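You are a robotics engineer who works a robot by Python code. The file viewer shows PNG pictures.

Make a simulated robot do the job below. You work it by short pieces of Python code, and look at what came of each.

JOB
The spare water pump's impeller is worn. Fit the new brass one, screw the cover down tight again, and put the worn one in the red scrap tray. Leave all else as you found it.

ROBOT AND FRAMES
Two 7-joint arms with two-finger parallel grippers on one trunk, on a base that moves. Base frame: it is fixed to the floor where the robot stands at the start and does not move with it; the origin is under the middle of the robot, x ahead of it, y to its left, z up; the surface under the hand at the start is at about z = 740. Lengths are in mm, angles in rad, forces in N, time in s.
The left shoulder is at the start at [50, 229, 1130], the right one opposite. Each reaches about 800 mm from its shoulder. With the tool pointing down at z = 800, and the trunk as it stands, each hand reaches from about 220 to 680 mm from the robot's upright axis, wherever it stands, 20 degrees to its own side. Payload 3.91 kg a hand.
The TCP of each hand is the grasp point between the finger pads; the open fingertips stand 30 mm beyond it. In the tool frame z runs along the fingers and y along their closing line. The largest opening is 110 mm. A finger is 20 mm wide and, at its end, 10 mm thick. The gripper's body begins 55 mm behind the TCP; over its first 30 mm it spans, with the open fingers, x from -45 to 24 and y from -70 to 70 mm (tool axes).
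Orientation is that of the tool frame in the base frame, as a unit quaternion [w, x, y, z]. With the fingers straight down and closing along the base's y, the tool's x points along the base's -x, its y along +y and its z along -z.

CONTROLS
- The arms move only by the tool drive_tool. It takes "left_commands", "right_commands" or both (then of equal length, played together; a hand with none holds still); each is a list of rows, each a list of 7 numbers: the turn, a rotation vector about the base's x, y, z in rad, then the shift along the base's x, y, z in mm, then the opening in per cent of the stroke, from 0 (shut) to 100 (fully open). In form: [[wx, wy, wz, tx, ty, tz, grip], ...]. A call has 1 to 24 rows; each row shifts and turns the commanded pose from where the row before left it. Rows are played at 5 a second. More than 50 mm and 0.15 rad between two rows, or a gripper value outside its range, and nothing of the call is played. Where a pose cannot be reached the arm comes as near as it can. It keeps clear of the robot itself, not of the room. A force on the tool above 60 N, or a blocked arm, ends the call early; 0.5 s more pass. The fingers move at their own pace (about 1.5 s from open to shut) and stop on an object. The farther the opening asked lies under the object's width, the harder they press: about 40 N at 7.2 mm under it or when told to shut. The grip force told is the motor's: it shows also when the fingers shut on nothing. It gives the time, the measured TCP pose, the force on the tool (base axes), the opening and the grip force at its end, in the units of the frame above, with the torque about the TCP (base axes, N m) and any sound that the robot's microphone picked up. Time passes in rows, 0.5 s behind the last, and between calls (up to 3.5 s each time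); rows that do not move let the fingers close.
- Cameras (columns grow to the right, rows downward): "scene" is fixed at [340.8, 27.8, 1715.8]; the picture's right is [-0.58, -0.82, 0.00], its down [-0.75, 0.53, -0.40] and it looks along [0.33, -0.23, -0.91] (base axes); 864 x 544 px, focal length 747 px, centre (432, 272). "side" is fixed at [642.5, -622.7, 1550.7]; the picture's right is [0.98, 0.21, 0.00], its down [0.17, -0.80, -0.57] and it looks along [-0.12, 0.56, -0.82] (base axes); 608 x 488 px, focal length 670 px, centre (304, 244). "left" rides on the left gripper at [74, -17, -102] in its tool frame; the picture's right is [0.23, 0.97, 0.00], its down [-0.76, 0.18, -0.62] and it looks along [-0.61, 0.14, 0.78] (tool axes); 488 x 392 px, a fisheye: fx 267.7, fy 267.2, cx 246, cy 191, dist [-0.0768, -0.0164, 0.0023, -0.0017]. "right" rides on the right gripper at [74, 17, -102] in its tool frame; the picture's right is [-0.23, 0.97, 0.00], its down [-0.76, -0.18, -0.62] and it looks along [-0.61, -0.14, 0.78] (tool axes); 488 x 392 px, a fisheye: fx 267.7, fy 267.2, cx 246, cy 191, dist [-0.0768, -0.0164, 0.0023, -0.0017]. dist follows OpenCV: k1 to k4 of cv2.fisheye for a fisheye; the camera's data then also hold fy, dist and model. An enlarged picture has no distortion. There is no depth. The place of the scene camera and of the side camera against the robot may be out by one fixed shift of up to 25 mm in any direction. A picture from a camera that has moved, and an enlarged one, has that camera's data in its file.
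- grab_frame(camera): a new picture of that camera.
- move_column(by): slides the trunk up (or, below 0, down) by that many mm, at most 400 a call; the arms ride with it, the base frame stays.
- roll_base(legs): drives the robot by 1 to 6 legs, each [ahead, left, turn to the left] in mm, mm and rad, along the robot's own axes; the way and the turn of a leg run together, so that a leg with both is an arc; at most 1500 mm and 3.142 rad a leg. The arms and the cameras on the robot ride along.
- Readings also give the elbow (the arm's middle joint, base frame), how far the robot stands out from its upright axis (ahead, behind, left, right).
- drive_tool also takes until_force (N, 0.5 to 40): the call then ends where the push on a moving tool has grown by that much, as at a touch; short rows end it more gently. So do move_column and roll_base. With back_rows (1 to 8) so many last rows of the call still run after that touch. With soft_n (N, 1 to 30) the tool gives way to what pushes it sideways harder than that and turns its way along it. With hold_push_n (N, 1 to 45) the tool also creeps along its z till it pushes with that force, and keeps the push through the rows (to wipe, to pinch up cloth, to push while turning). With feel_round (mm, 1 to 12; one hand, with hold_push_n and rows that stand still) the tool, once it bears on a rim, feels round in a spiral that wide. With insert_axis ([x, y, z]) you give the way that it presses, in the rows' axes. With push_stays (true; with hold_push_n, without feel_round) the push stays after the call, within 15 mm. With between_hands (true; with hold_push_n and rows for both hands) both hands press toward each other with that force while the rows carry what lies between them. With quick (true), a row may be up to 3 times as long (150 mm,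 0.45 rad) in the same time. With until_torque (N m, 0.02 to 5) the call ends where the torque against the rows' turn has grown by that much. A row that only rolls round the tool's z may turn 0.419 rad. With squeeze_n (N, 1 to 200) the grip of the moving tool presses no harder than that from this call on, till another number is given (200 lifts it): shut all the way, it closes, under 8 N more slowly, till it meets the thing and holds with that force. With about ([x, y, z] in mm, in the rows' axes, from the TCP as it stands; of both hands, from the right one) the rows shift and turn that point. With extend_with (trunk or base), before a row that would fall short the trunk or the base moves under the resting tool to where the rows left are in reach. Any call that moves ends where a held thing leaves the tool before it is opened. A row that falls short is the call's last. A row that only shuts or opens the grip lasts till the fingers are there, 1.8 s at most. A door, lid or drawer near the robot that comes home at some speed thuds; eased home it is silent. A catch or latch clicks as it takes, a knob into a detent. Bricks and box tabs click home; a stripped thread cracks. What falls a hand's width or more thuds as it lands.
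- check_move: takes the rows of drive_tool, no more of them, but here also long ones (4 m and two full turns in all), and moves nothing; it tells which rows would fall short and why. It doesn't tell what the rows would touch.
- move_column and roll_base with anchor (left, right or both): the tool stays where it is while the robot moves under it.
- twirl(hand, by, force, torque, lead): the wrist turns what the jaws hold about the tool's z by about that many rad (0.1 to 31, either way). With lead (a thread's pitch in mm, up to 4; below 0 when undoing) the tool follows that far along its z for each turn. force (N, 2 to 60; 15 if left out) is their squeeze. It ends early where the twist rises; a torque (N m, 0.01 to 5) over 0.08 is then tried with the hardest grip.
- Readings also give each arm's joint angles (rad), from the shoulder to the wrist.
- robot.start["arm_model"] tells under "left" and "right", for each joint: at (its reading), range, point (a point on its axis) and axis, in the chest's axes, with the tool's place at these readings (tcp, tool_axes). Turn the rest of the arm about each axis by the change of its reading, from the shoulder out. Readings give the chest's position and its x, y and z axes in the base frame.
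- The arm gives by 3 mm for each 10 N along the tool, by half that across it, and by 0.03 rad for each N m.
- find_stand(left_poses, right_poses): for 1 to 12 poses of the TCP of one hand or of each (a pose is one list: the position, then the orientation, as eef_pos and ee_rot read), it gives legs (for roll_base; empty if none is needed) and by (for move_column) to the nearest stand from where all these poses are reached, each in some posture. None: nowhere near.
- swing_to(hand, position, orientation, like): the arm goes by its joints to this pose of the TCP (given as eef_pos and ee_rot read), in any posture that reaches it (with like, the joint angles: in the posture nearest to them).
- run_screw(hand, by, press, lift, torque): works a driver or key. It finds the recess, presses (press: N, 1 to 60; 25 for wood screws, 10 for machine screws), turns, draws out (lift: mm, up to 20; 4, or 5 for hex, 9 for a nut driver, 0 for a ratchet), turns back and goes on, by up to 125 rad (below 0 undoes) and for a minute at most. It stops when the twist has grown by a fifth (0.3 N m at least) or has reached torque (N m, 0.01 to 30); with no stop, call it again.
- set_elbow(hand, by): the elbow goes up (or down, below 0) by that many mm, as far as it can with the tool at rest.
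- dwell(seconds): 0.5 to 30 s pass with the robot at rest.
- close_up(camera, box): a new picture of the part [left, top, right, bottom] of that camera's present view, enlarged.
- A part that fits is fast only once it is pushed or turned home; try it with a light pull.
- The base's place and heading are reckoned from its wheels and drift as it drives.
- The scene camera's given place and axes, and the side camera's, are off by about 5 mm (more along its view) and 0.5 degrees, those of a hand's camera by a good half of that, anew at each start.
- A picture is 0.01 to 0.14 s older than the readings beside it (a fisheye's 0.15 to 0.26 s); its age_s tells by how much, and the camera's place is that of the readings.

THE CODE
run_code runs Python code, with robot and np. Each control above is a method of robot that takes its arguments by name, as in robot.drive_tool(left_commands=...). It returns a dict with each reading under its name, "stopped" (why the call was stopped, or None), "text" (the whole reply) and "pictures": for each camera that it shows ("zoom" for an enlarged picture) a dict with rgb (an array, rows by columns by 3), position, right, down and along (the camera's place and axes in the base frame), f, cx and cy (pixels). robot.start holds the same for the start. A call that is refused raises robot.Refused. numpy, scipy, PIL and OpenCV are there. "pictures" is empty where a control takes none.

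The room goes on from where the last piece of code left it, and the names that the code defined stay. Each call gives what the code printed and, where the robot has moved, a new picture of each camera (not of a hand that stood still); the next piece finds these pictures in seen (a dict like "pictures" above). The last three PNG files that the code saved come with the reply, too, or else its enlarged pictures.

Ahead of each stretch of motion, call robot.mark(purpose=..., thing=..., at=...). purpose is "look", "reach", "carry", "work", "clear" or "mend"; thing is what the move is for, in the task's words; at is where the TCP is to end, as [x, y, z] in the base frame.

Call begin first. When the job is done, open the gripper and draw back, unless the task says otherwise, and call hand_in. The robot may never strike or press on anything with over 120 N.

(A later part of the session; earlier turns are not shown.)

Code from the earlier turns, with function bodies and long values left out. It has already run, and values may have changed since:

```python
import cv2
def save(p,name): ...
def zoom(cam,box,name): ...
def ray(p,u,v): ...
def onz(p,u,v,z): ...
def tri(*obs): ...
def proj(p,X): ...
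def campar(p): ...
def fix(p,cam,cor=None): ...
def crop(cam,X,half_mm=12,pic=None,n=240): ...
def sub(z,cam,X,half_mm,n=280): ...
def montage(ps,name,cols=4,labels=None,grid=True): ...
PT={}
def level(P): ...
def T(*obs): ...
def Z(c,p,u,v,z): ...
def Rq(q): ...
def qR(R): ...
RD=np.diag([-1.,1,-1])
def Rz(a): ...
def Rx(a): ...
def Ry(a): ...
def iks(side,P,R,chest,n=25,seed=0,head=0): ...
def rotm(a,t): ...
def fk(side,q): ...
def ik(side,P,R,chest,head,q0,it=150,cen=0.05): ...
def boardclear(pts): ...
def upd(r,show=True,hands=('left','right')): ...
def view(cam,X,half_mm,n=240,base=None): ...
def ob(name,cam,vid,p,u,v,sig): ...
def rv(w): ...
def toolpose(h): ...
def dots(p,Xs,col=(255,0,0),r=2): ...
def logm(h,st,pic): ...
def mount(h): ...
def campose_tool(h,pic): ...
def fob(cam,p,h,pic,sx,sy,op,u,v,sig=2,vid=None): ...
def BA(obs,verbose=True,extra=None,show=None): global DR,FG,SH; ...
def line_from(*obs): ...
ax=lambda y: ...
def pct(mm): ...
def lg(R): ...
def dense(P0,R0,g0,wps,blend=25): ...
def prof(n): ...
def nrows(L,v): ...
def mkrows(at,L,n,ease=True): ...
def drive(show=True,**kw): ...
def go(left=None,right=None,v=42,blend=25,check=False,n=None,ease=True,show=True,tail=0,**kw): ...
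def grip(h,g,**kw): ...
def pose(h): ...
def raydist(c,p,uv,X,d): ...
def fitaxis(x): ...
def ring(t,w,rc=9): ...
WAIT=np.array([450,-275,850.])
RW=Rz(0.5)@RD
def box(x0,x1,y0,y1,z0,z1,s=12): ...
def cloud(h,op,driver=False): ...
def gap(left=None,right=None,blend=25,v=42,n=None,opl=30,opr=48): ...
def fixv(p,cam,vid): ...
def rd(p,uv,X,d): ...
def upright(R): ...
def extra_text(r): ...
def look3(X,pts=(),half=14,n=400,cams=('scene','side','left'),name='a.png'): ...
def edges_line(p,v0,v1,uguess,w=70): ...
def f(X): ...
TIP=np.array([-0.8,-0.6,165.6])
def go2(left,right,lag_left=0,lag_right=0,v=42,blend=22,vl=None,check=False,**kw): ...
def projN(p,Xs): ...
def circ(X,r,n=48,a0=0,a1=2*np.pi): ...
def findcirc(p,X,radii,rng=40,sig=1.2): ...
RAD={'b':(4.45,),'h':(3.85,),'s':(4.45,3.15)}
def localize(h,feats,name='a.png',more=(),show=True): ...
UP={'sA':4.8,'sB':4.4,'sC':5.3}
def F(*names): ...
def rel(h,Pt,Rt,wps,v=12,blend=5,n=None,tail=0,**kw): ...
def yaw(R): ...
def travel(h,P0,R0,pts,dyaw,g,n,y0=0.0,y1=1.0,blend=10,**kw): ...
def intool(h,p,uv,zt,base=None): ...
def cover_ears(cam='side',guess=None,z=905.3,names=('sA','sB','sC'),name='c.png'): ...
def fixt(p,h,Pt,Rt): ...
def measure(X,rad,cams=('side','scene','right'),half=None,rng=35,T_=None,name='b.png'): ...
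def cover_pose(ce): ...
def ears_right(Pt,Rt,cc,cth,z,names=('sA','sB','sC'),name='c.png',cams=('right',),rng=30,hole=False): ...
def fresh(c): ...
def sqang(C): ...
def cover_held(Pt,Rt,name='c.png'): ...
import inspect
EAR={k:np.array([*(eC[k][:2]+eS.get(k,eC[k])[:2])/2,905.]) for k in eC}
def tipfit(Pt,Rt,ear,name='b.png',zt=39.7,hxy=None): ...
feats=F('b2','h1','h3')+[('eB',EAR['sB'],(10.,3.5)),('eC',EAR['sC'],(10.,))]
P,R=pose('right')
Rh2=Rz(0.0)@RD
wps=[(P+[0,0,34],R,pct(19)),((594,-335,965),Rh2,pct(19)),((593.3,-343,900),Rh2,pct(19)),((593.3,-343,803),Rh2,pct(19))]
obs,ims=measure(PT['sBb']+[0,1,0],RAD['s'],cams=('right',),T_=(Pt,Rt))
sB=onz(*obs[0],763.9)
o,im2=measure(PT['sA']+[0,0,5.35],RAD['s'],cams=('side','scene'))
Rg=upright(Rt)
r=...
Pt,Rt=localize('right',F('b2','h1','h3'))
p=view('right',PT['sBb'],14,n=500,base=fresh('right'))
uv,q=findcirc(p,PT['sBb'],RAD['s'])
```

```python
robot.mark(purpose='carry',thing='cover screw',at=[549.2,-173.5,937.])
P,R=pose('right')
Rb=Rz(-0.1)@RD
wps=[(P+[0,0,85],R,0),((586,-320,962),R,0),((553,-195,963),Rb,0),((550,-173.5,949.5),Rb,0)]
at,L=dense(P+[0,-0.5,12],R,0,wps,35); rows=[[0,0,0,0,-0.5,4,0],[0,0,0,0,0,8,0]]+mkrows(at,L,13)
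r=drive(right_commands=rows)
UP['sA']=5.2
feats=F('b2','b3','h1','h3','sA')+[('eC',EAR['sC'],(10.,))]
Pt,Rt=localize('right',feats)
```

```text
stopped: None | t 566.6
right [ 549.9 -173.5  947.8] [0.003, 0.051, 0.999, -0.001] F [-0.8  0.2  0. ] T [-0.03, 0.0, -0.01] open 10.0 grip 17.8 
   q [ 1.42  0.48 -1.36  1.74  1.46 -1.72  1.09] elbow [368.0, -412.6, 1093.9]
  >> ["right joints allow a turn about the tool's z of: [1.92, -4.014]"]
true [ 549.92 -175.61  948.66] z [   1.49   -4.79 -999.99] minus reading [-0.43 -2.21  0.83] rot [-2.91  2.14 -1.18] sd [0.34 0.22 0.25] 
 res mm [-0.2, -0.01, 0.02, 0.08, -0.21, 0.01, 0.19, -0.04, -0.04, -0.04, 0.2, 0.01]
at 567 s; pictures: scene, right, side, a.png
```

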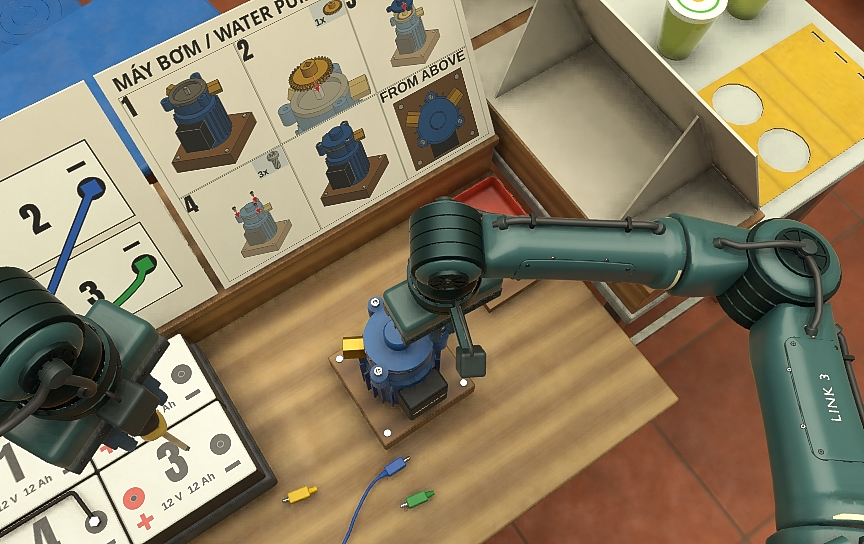

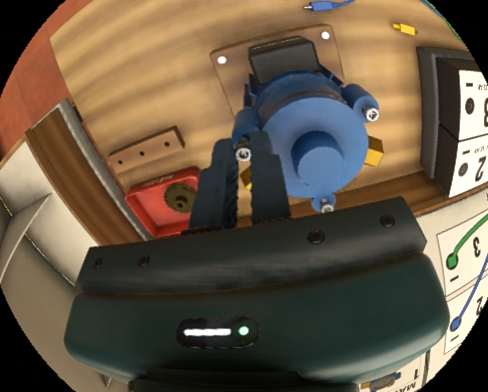

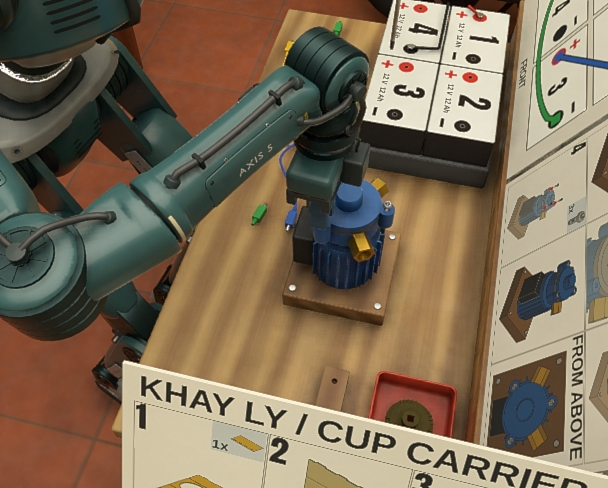

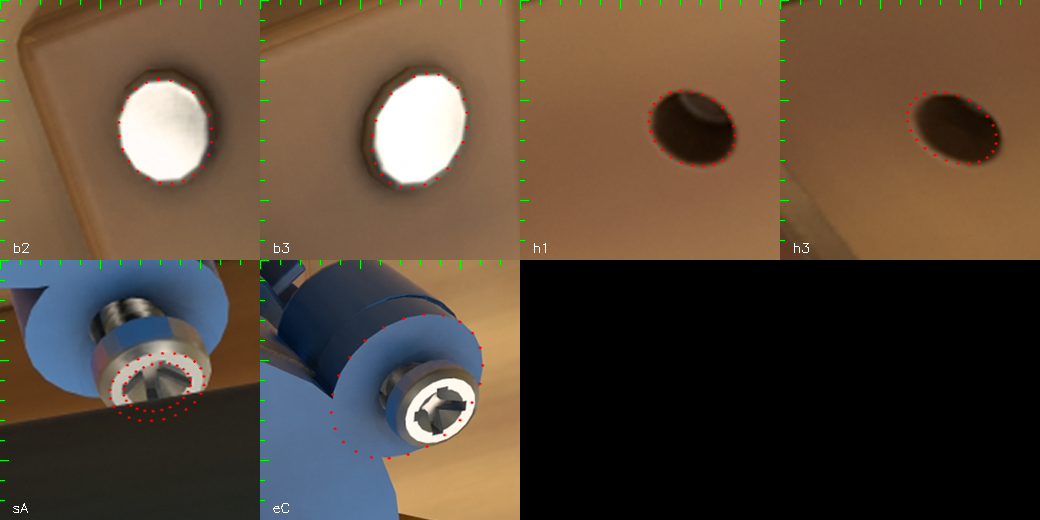

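```python
src=inspect.getsource(tipfit).replace("zt=39.7,hxy=None","zt=39.7,zh=23.7").replace("23.7]","zh]").replace("uv,23.7)","uv,zh)").replace("11,n=600","13,n=600").replace("600/22","600/26")
exec(src)
h,tp,pp,gg=tipfit(Pt,Rt,EAR['sB'],zt=38.8,zh=22.8)
montage([dots(view(c,EAR['sB']+[0,0,6],18,n=500,base=fresh(c)),[EAR['sB']]) for c in('scene','side')],'c.png',cols=2)
```

```text
head in tool [ 1.3  0.4 22.8] tip [ 548.73 -175.27  909.86] ear-tip [ 0.5   1.58 -4.86] px/mm 23.076923076923077
at 567 s; pictures: b.png, c.png
```

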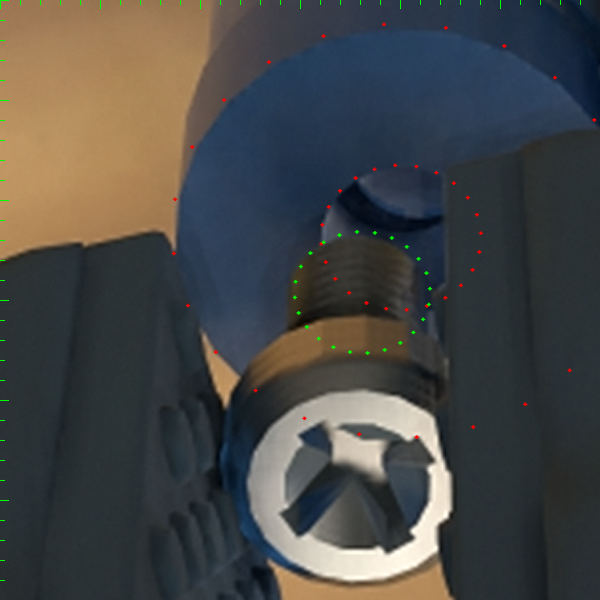

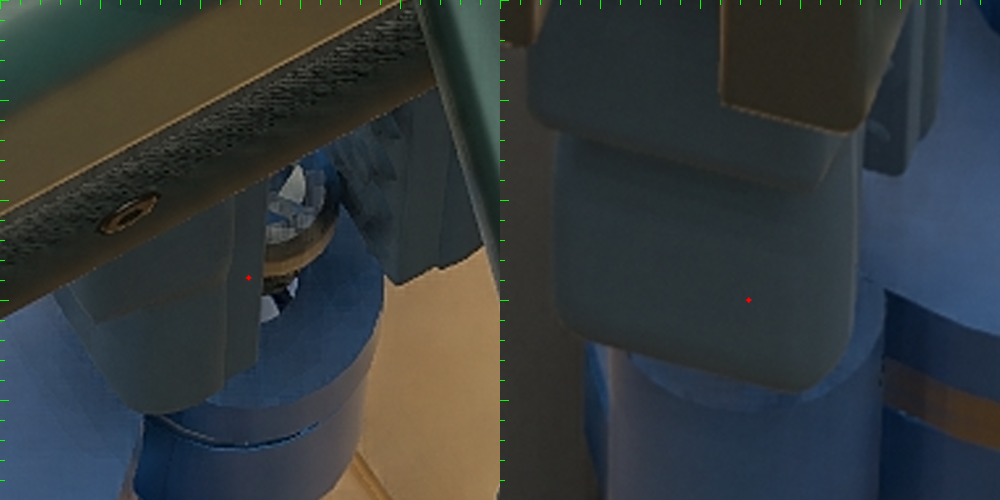

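```python
r=drive(right_commands=[[0,0,0,0.4,1.2,-1.5,0],[0,0,0,0.0,0.3,-1.7,0]],until_force=2.5)
feats=F('b2','b3','h1','h3')+[('eC',EAR['sC'],(10.,)),('eA',EAR['sA'],(10.,))]
Pt,Rt=localize('right',feats)
h,tp,pp,gg=tipfit(Pt,Rt,EAR['sB'],zt=38.8,zh=22.8)
```

```text
stopped: None | t 567.4
right [ 550.1 -172.3  946.2] [0.003, 0.051, 0.999, -0.002] F [ 1.2 -0.3 -0.5] T [0.04, 0.02, -0.02] open 10.0 grip 17.4 
   q [ 1.42  0.48 -1.37  1.74  1.45 -1.72  1.09] elbow [371.2, -408.6, 1092.5]
  >> ["right joints allow a turn about the tool's z of: [1.92, -4.014]"]
true [ 550.25 -172.74  946.  ] z [   2.86   -3.69 -999.99] minus reading [0.51 0.03 0.47] rot [-2.29 -0.37 -1.52] sd [0.33 0.21 0.25] 
 res mm [-0.1, 0.1, -0.04, 0.02, -0.05, 0.03, 0.05, -0.11, 0.13, -0.02, 0.03, 0.0]
head in tool [ 1.3   0.37 22.8 ] tip [ 549.11 -172.38  907.2 ] ear-tip [ 0.12 -1.31 -2.2 ] px/mm 23.076923076923077
at 567 s; pictures: scene, side, a.png, b.png
```

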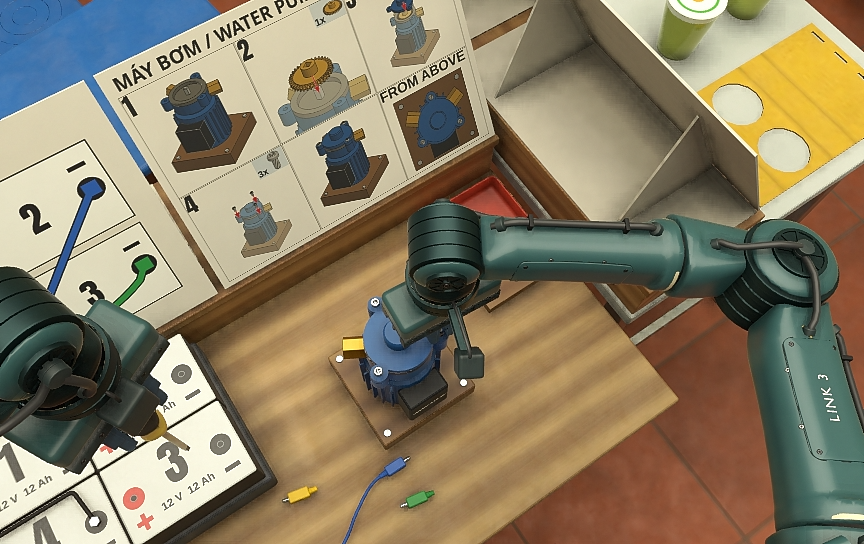

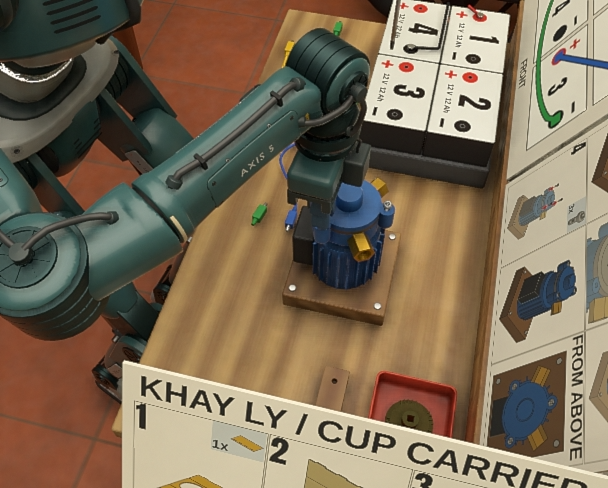

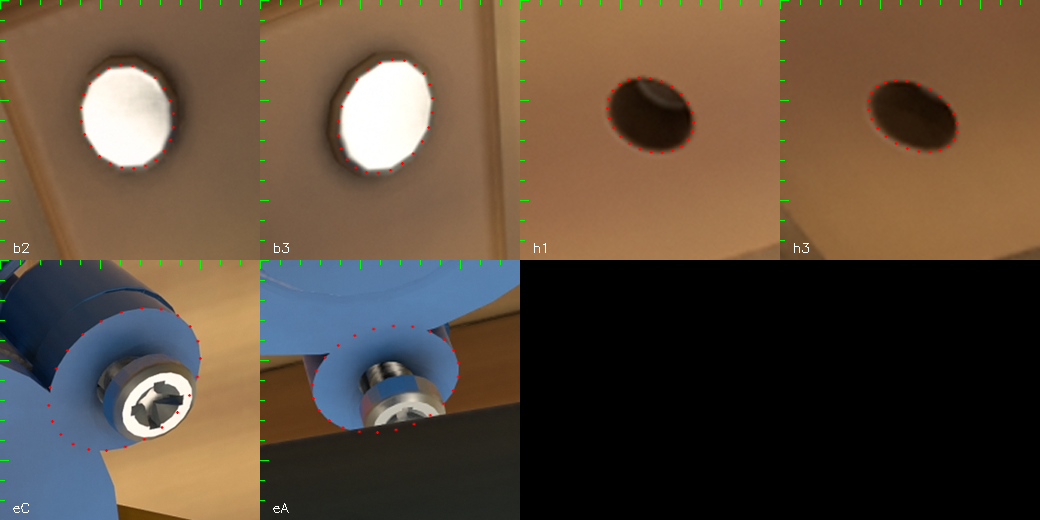

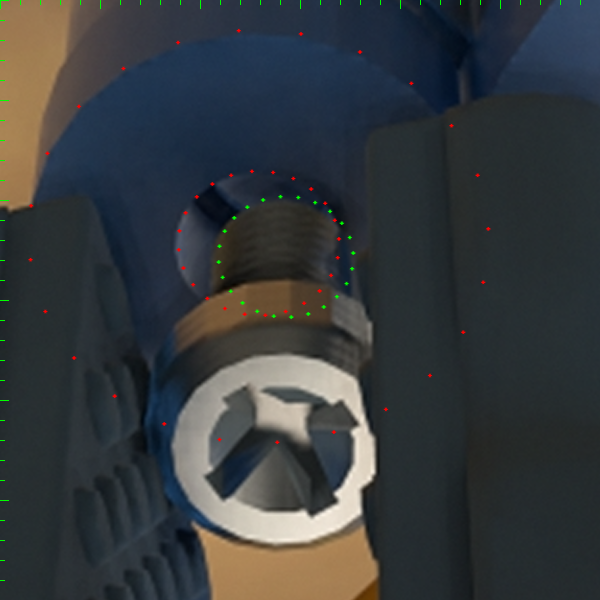

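```python
r=drive(right_commands=[[0,0,0,0.1,-0.5,-0.8,0],[0,0,0,0,0,-1.8,0],[0,0,0,0,0,-2,0],[0,0,0,0,0,-2,0],[0,0,0,0,0,-2,0],[0,0,0,0,0,-1.2,0]],until_force=2.5)
Pt,Rt=localize('right',feats)
h,tp,pp,gg=tipfit(Pt,Rt,EAR['sB'],zt=38.8,zh=22.8)
```

```text
stopped: stopped in row 6 (right hand): the force on the tool changed by as much as was asked; the commanded pose now lies on the row's line, as far along as the tool got | t 569.4
right [ 550.  -172.7  936.8] [0.003, 0.05, 0.999, 0.0] F [ 0.3 -1.5  0.8] T [0.03, -0.02, 0.01] open 10.0 grip 17.6 
   q [ 1.4   0.48 -1.38  1.74  1.44 -1.71  1.09] elbow [370.1, -410.7, 1087.6]
  >> ["right joints allow a turn about the tool's z of: [1.92, -4.014]", "stopped in row 6 (right hand): the force on the tool changed by as much as was asked; the commanded pose now lies on the row's line, as far along as the tool got"]
true [ 550.29 -173.16  937.46] z [   2.64   -3.31 -999.99] minus reading [ 0.1  -0.36 -0.01] rot [-2.35  0.83 -1.3 ] sd [0.32 0.2  0.24] 
 res mm [-0.07, 0.09, -0.05, 0.02, -0.06, 0.0, 0.05, -0.1, 0.09, -0.02, 0.04, -0.01]
head in tool [ 1.33  0.39 22.8 ] tip [ 549.1  -172.76  898.65] ear-tip [ 0.13 -0.93  6.35] px/mm 23.076923076923077
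at 569 s; pictures: scene, right, side, a.png, b.png
```

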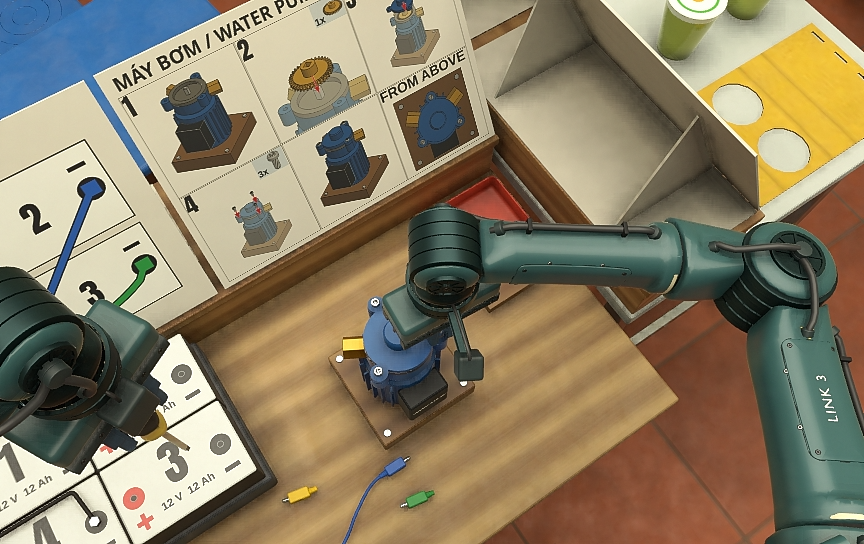

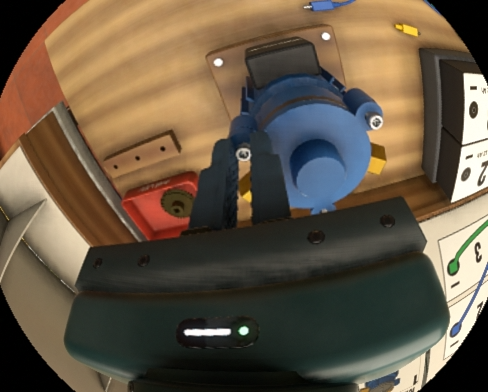

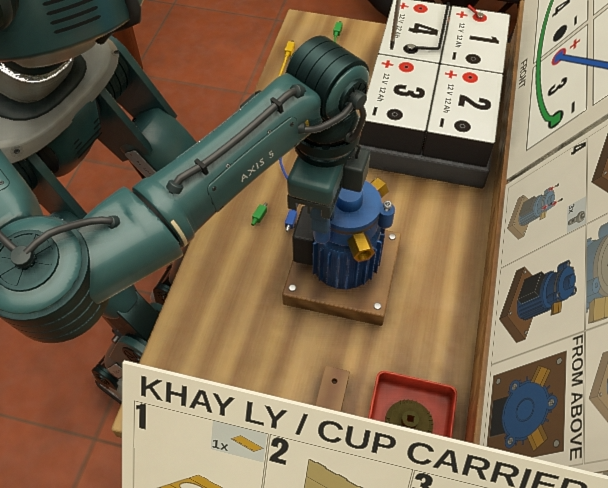

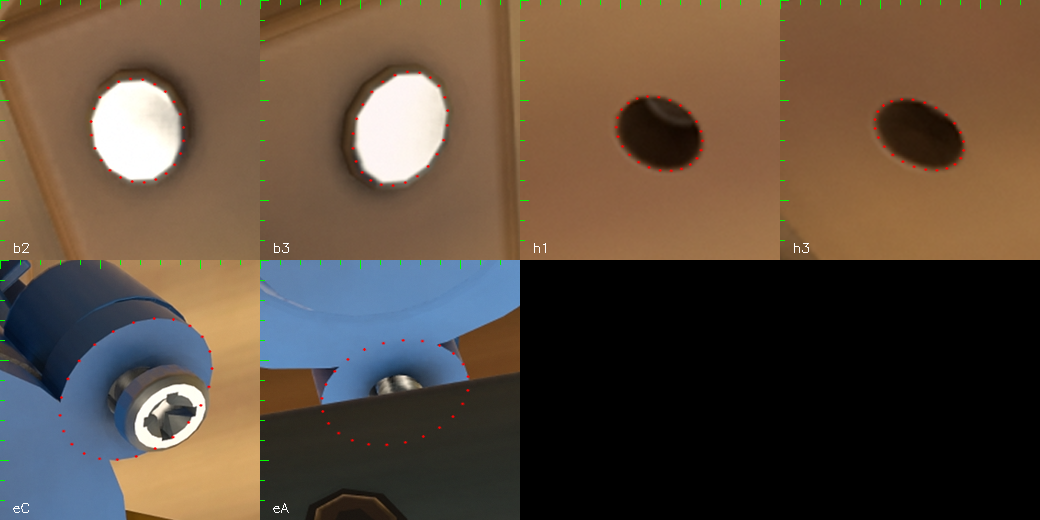

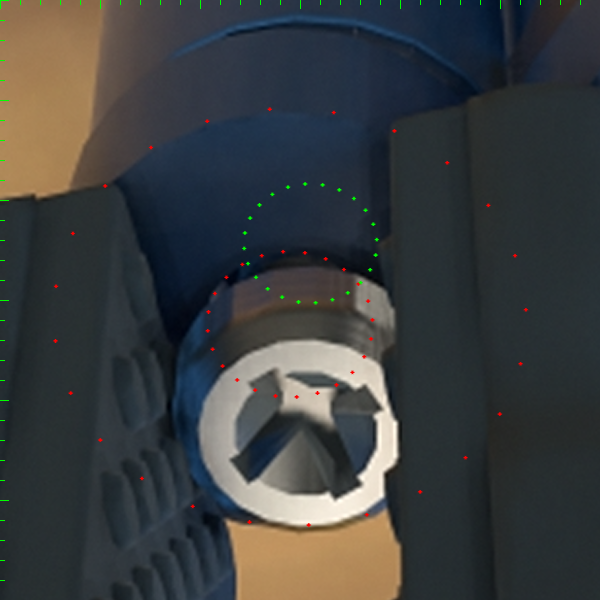

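```python
P,R=pose('right')
robot.mark(purpose='clear',thing='cover screw',at=[450.,-275.,850.])
r=grip('right',pct(19))
print(WAIT,yaw(RW),TIP)
P,R=pose('right'); Pl,Rl=pose('left')
Rl0=upright(Rl)
def aim(name,Rl0,rise,over=6): return PT[name]+[0,0,rise+over]-Rl0@TIP
tC=aim('sC',Rl0,5.35)
wr=[(P+[0,0,36],R,pct(19)),((480,-250,950),None,pct(30)),((450,-275,850),RW,pct(30))]
wl=[(tC+[0,12,20],Rl0,0),(tC,Rl0,0)]
go2(wl,wr,lag_left=4,check=True)
print(tC,[ (j['range']) for j in robot.start['arm_model']['left']['joints']] if 'joints' in robot.start['arm_model']['left'] else robot.start['arm_model']['left'].keys())
```

```text
stopped: None | t 570.0
right [ 550.  -172.8  936.7] [0.002, 0.05, 0.999, -0.001] F [ 0.  -0.2 -0.5] T [-0.03, 0.01, 0.03] open 18.8 grip 0.1 
   q [ 1.4   0.48 -1.38  1.74  1.44 -1.71  1.09] elbow [370.1, -410.7, 1087.6]
  >> ["right joints allow a turn about the tool's z of: [1.92, -4.014]"]
[ 450. -275.  850.] 0.5 [ -0.8  -0.6 165.6]
[148. 149. 182. 216. 224. 202. 172. 150. 130. 110.  90.  83.]
12 every row is in reach
[ 552.45  -91.62 1085.91] dict_keys(['at', 'range', 'point', 'axis', 'slides', 'tcp', 'tool_axes'])
at 570 s; pictures: scene, right, side
```

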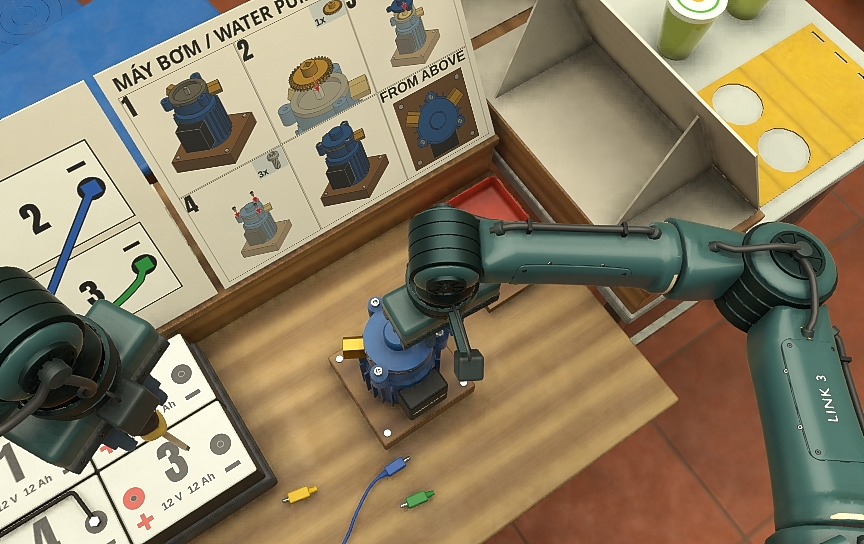

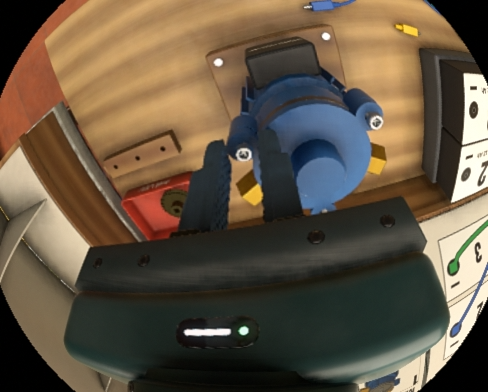

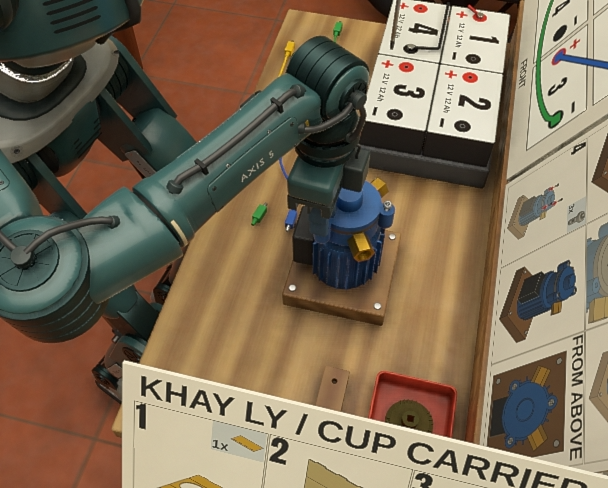

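```python
robot.mark(purpose='reach',thing='cover screw (with the screwdriver)',at=[float(x) for x in tC])
r=go2(wl,wr,lag_left=4)
for k in('sA','sB','sC'):
    o,im2=measure(PT[k]+[0,0,5.35],RAD['s'],cams=('side','scene')); print(k,tri(*o)[0]-PT[k],tri(*o)[1])
Pl,Rl=pose('left'); tip=Pl+Rl@TIP; print('tip',tip,Rl[:,2]*1000)
V=look3(PT['sC']+[0,0,9],[PT['sC']+[0,0,5.35],tip])
```

```text
stopped: None | t 572.8
left [ 553.1  -93.6 1085.4] [-0.001, 0.972, 0.236, 0.001] F [ 0.1  0.4 -0.4] T [0.01, 0.03, 0.03] open 32.4 grip 39.9 
   q [ 1.91  0.23 -1.55  1.52 -1.24  1.69  2.04] elbow [529.0, 203.9, 1232.8]
right [ 449.2 -275.2  850.6] [-0.001, -0.25, 0.968, -0.001] F [0.5 0.3 0.2] T [0.01, 0.01, 0.0] open 29.1 grip 0.2 
   q [ 1.2   0.95 -1.46  2.1   1.29 -1.52  0.39] elbow [246.0, -497.9, 1064.4]
  >> ["left joints allow a turn about the tool's z of: [5.061, -1.571]", "right joints allow a turn about the tool's z of: [2.618, -3.316]"]
sA [ 0.76 -1.32  7.21] [0.76 0.76]
sB [0.04 0.01 5.08] [0.1 0.1]
sC [-0.01  0.12  5.35] [0.01 0.01]
tip [551.9  -93.11 920.34] [   1.43    3.26 -999.99]
at 573 s; pictures: scene, right, left, side, a.png
```

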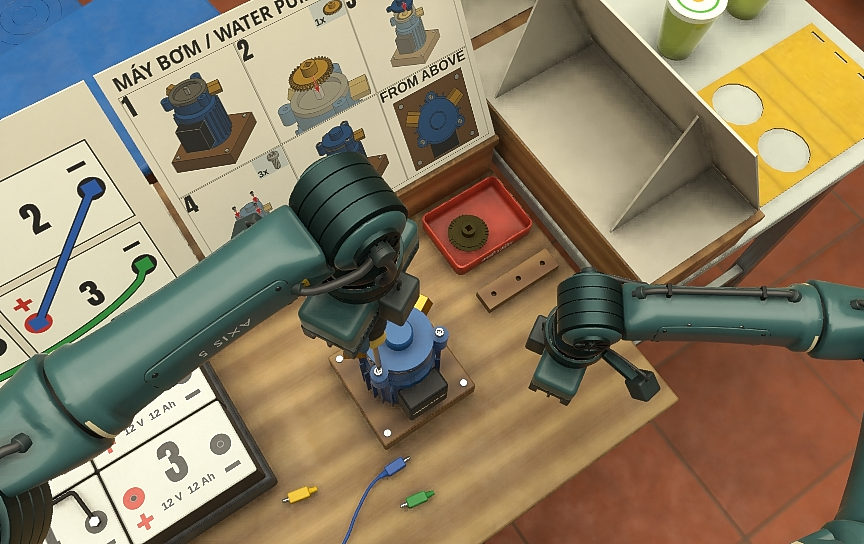

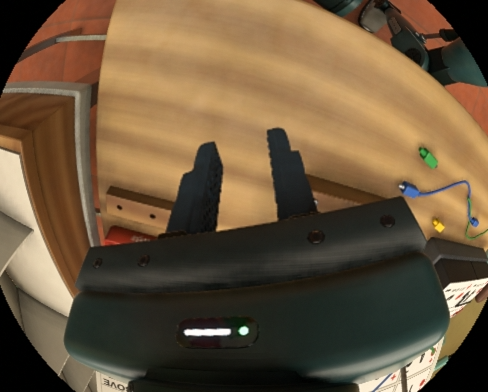

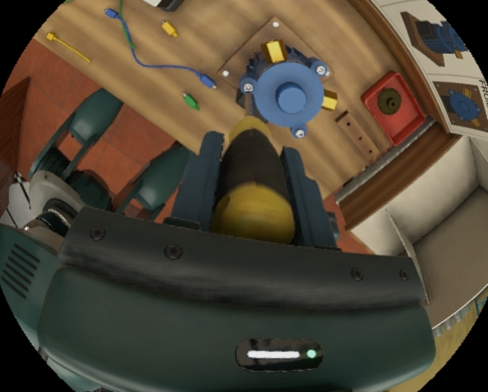

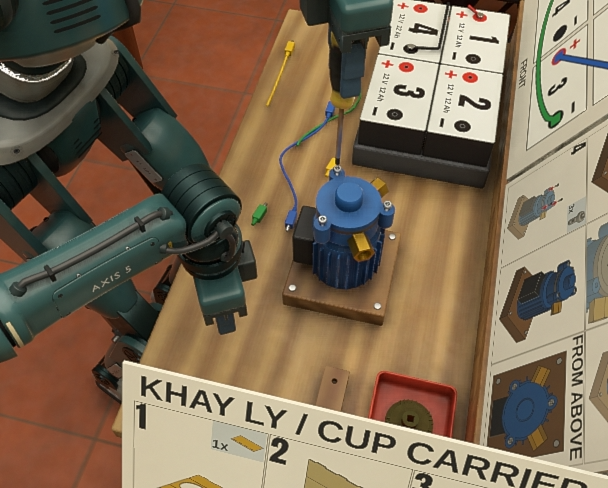

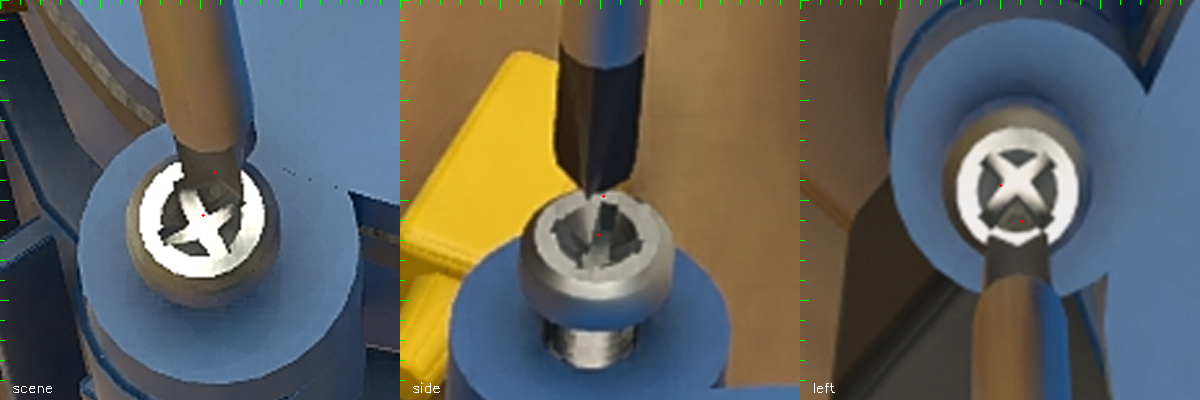

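```python
robot.mark(purpose='work',thing='cover screw',at=[552.5,-92.,1073.])
def rs(**kw):
    r=robot.run_screw(hand='left',**kw); upd(r,True,('left',)); print(extra_text(r)); return r
def heads(names=('sA','sB','sC'),rise={},name='b.png'):
    ims=[]
    for k in names:
        o,im2=measure(PT[k]+[0,0,rise.get(k,2.5)],RAD['s'],cams=('side','scene'),rng=55); X,e=tri(*o); print(k,X-PT[k],e); ims+=im2
    montage(ims,name,cols=len(ims))
r=rs(by=40,press=10,lift=4)
Pl,Rl=pose('left'); tip=Pl+Rl@TIP; print('tip',tip,Rl[:,2]*1000)
V=look3(PT['sC']+[0,0,5],[PT['sC'],PT['sC']+[0,0,5.35],tip])
```

```text
stopped: None | t 634.3
left [ 552.4  -90.1 1078.8] [-0.007, 0.331, 0.944, 0.002] F [ 0.1 -0.1 -1.2] T [-0.02, -0.02, -0.02] open 32.4 grip 40.3 
   q [ 1.8   0.23 -1.42  1.53 -1.34  1.78 -2.23] elbow [536.2, 199.9, 1203.7]
['turned: 18.309']
tip [549.81 -89.8  913.54] [ -13.06    8.05 -999.88]
at 634 s; pictures: scene, left, side, a.png
```

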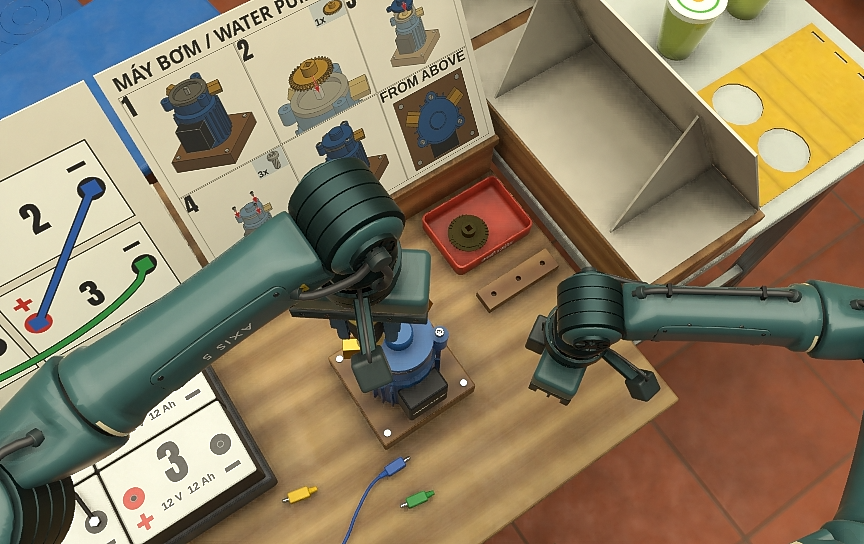

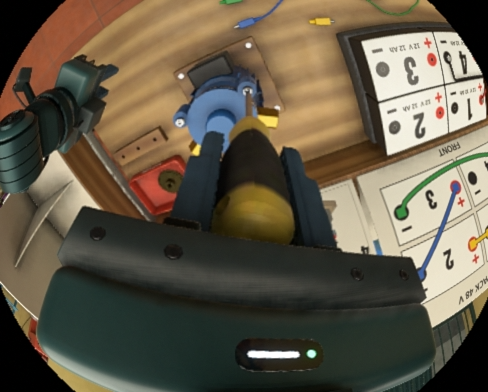

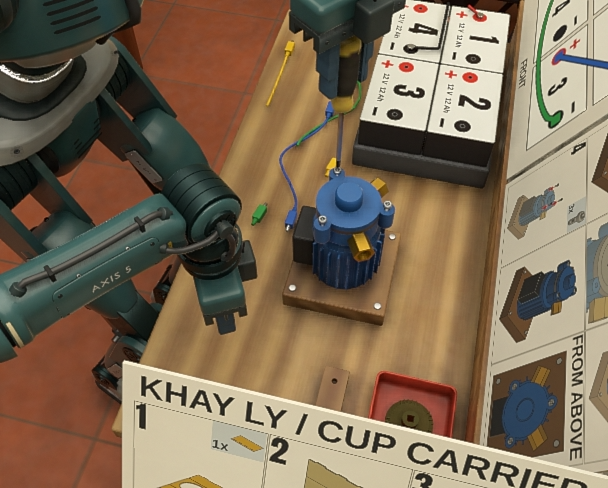

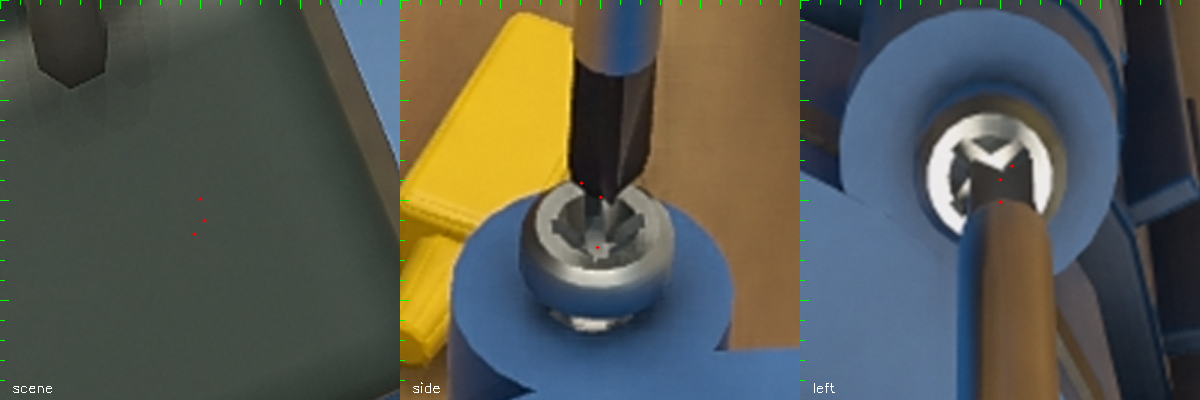

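```python
r=rs(by=30,press=10,lift=4)
Pl,Rl=pose('left'); tip=Pl+Rl@TIP; print('tip',tip,Rl[:,2]*1000)
V=look3(PT['sC']+[0,0,3],[PT['sC'],tip])
```

```text
stopped: the twist has grown | t 678.2
left [ 548.4  -90.7 1071.8] [-0.003, -0.429, 0.903, -0.005] F [-0.3 -0.5  0.1] T [-0.01, 0.01, 0.02] open 32.4 grip 40.2 
   q [ 1.84  0.25 -1.5   1.56 -1.31  1.69 -0.66] elbow [534.8, 208.4, 1217.9]
['turned: 15.848', 'stopped: the twist has grown']
tip [550.01 -92.44 906.01] [  -1.51  -10.69 -999.94]
at 678 s; pictures: scene, left, side, a.png
```

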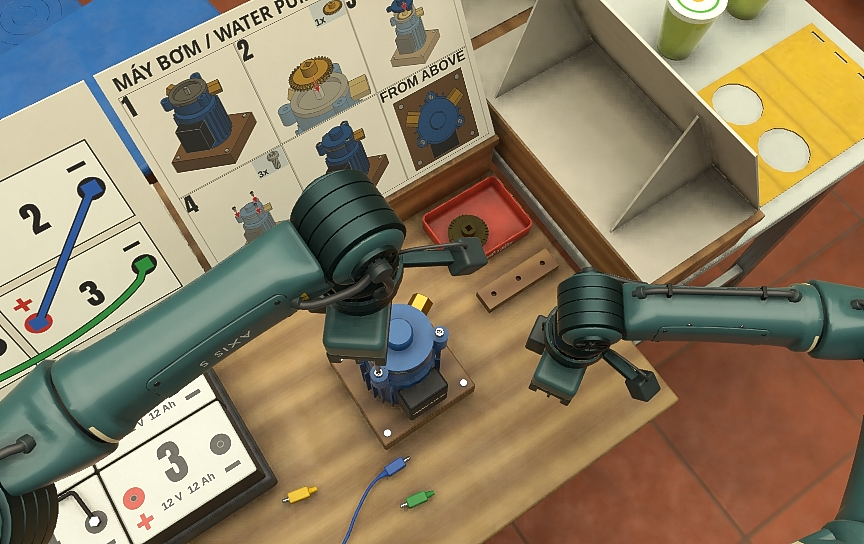

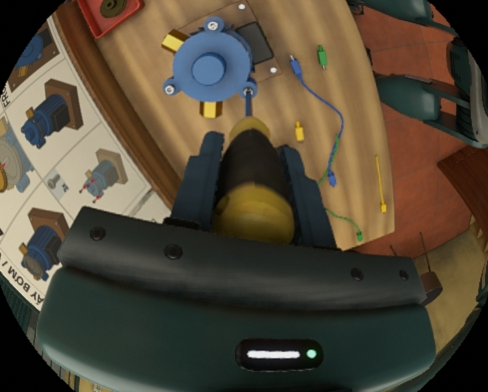

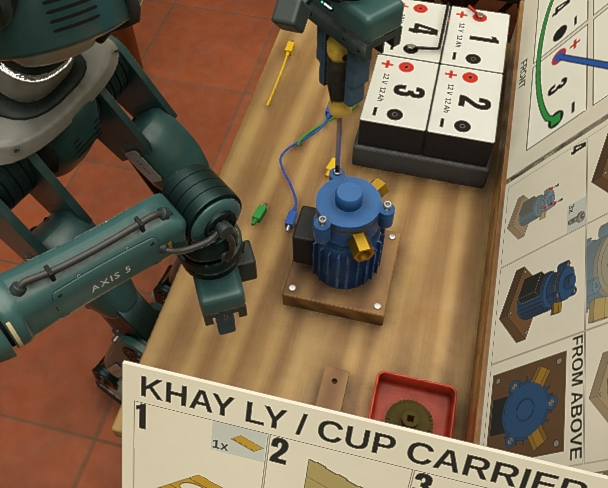

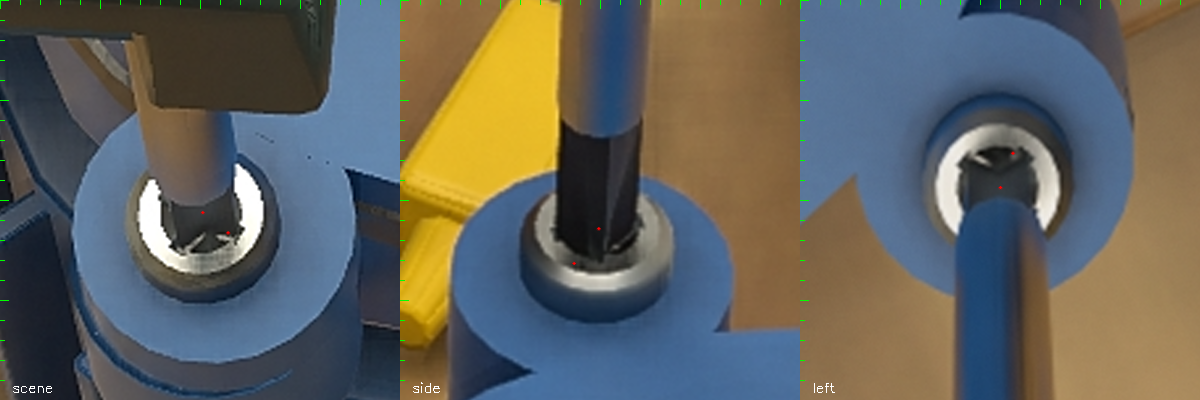

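```python
print([k for k in r.keys()])
def snug(tq=0.6,ang=0.5,step=0.05,push=15):
    Pl,Rl=pose('left'); z=Rl[:,2]
    n=int(round(ang/step))
    rows=[[0,0,0,0,0,0,0]]*4+[[*map(float,z*step),0,0,0,0]]*n
    r=drive(left_commands=rows,hold_push_n=push,until_torque=tq,about=[float(x) for x in Rl@TIP])
    P2,R2=pose('left'); print('rolled',lg(R2@Rl.T)@z,'dz',P2[2]-Pl[2]); return r
V0=V
r=snug(0.6,0.5)
V=look3(PT['sC']+[0,0,3],[PT['sC']],name='b.png')
```

```text
['stopped', 'text', 'clock', 'left_eef_pos', 'left_ee_rot', 'left_contact_force', 'left_ft_torque', 'left_opening', 'left_finger_force', 'left_joint angles', 'left_elbow', 'right_eef_pos', 'right_ee_rot', 'right_contact_force', 'right_ft_torque', 'right_opening', 'right_finger_force', 'right_joint angles', 'right_elbow', 'trunk travel left (down, up)', 'robot x, y, heading', 'stands out', 'chest position', 'chest axes', 'turned', 'pictures']
stopped: stopped in row 14 (left hand): the torque grew by the amount asked; the commanded pose is now the measured one | t 683.1
left [ 550.   -91.7 1072.7] [-0.005, -0.213, 0.977, -0.003] F [-0.5  1.3  0.5] T [0.08, 0.05, 0.09] open 32.0 grip 40.3 
   q [ 1.81  0.24 -1.47  1.55 -1.33  1.73 -1.12] elbow [542.4, 205.4, 1209.2]
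  >> ["left joints allow a turn about the tool's z of: [1.92, -4.712]", 'stopped in row 14 (left hand): the torque grew by the amount asked; the commanded pose is now the measured one']
rolled 0.45631014662108466 dz 0.6173535760376581
at 683 s; pictures: scene, left, side, b.png
```

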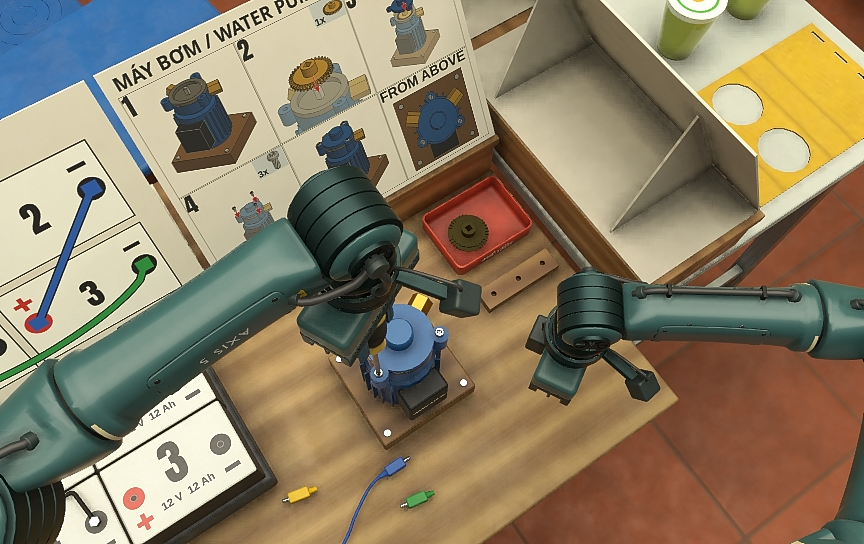

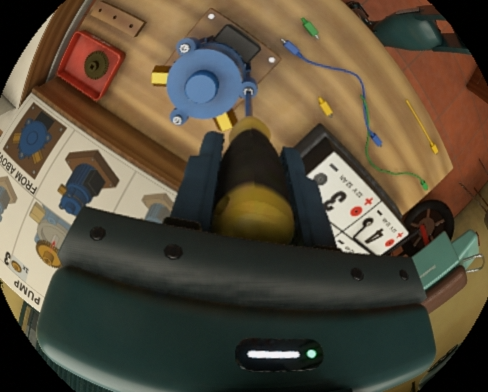

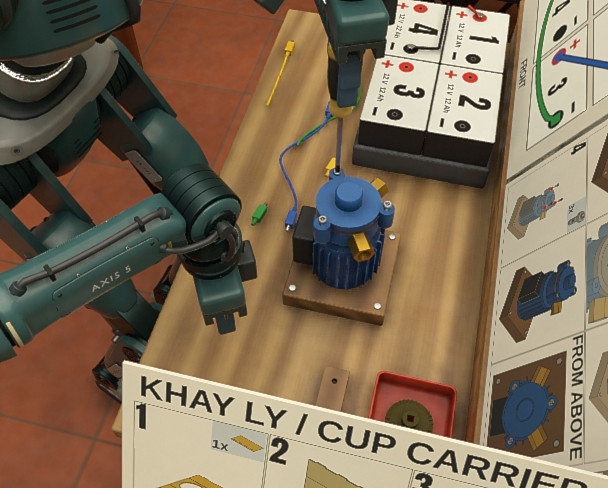

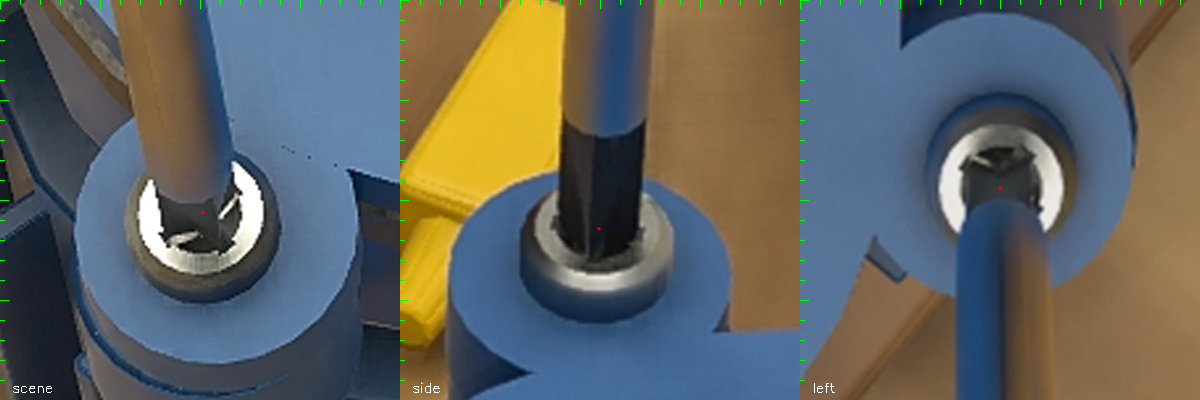

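```python
def unwarp(p,X,half=7,n=420,T_=None):
    f=fix(p,p['cam']); g=np.linspace(-half,half,n); xx,yy=np.meshgrid(g,g)
    W=np.stack([X[0]-yy,X[1]-xx,np.full_like(xx,X[2])],-1).reshape(-1,3); uv=projN(f,W).reshape(n,n,2).astype(np.float32)
    return {'rgb':cv2.remap(p['rgb'],uv[...,0],uv[...,1],cv2.INTER_CUBIC)}
montage([unwarp(v[c],PT['sC']) for v in(V0,V) for c in('scene','side','left')],'c.png',cols=3)
# any pictures kept from before the screws were undone?
for k,v in list(globals().items()):
    vs=[v] if isinstance(v,dict) and 'rgb' in v else (list(v.values()) if isinstance(v,dict) else (v if isinstance(v,list) else []))
    for x in vs:
        if isinstance(x,dict) and 'rgb' in x and 'X' in x and min(np.linalg.norm(np.array(x['X'])-PT[s]) for s in('sA','sB','sC'))<15: print(k,x.get('cam'),np.round(x['X']))
```

```text
g right [ 620. -135.  917.]
V1 left [ 627. -131.  899.]
V1 left [ 554. -171.  899.]
V1 left [557. -88. 899.]
V1 right [ 627. -131.  899.]
V5 left [552. -91. 910.]
V5 right [ 621. -134.  910.]
V5 right [552. -91. 910.]
V6 scene [552. -92. 915.]
V6 side [552. -92. 915.]
V6 left [552. -92. 915.]
V6 left [ 621. -134.  909.]
V6 left [ 549. -173.  909.]
ps scene [551. -91. 918.]
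pd side [551. -91. 918.]
pl left [551. -91. 918.]
V7 scene [ 549. -173.  912.]
V7 side [ 549. -173.  912.]
V7 left [ 549. -173.  912.]
Va scene [551. -91. 912.]
Va side [551. -91. 912.]
Va left [551. -91. 912.]
V scene [551. -91. 912.]
V side [551. -91. 912.]
V left [551. -91. 912.]
pp right [ 550. -173.  902.]
gg right [ 550. -173.  902.]
im2 side [551. -91. 914.]
im2 scene [551. -91. 914.]
V0 scene [551. -91. 912.]
V0 side [551. -91. 912.]
V0 left [551. -91. 912.]
at 683 s; pictures: c.png
```

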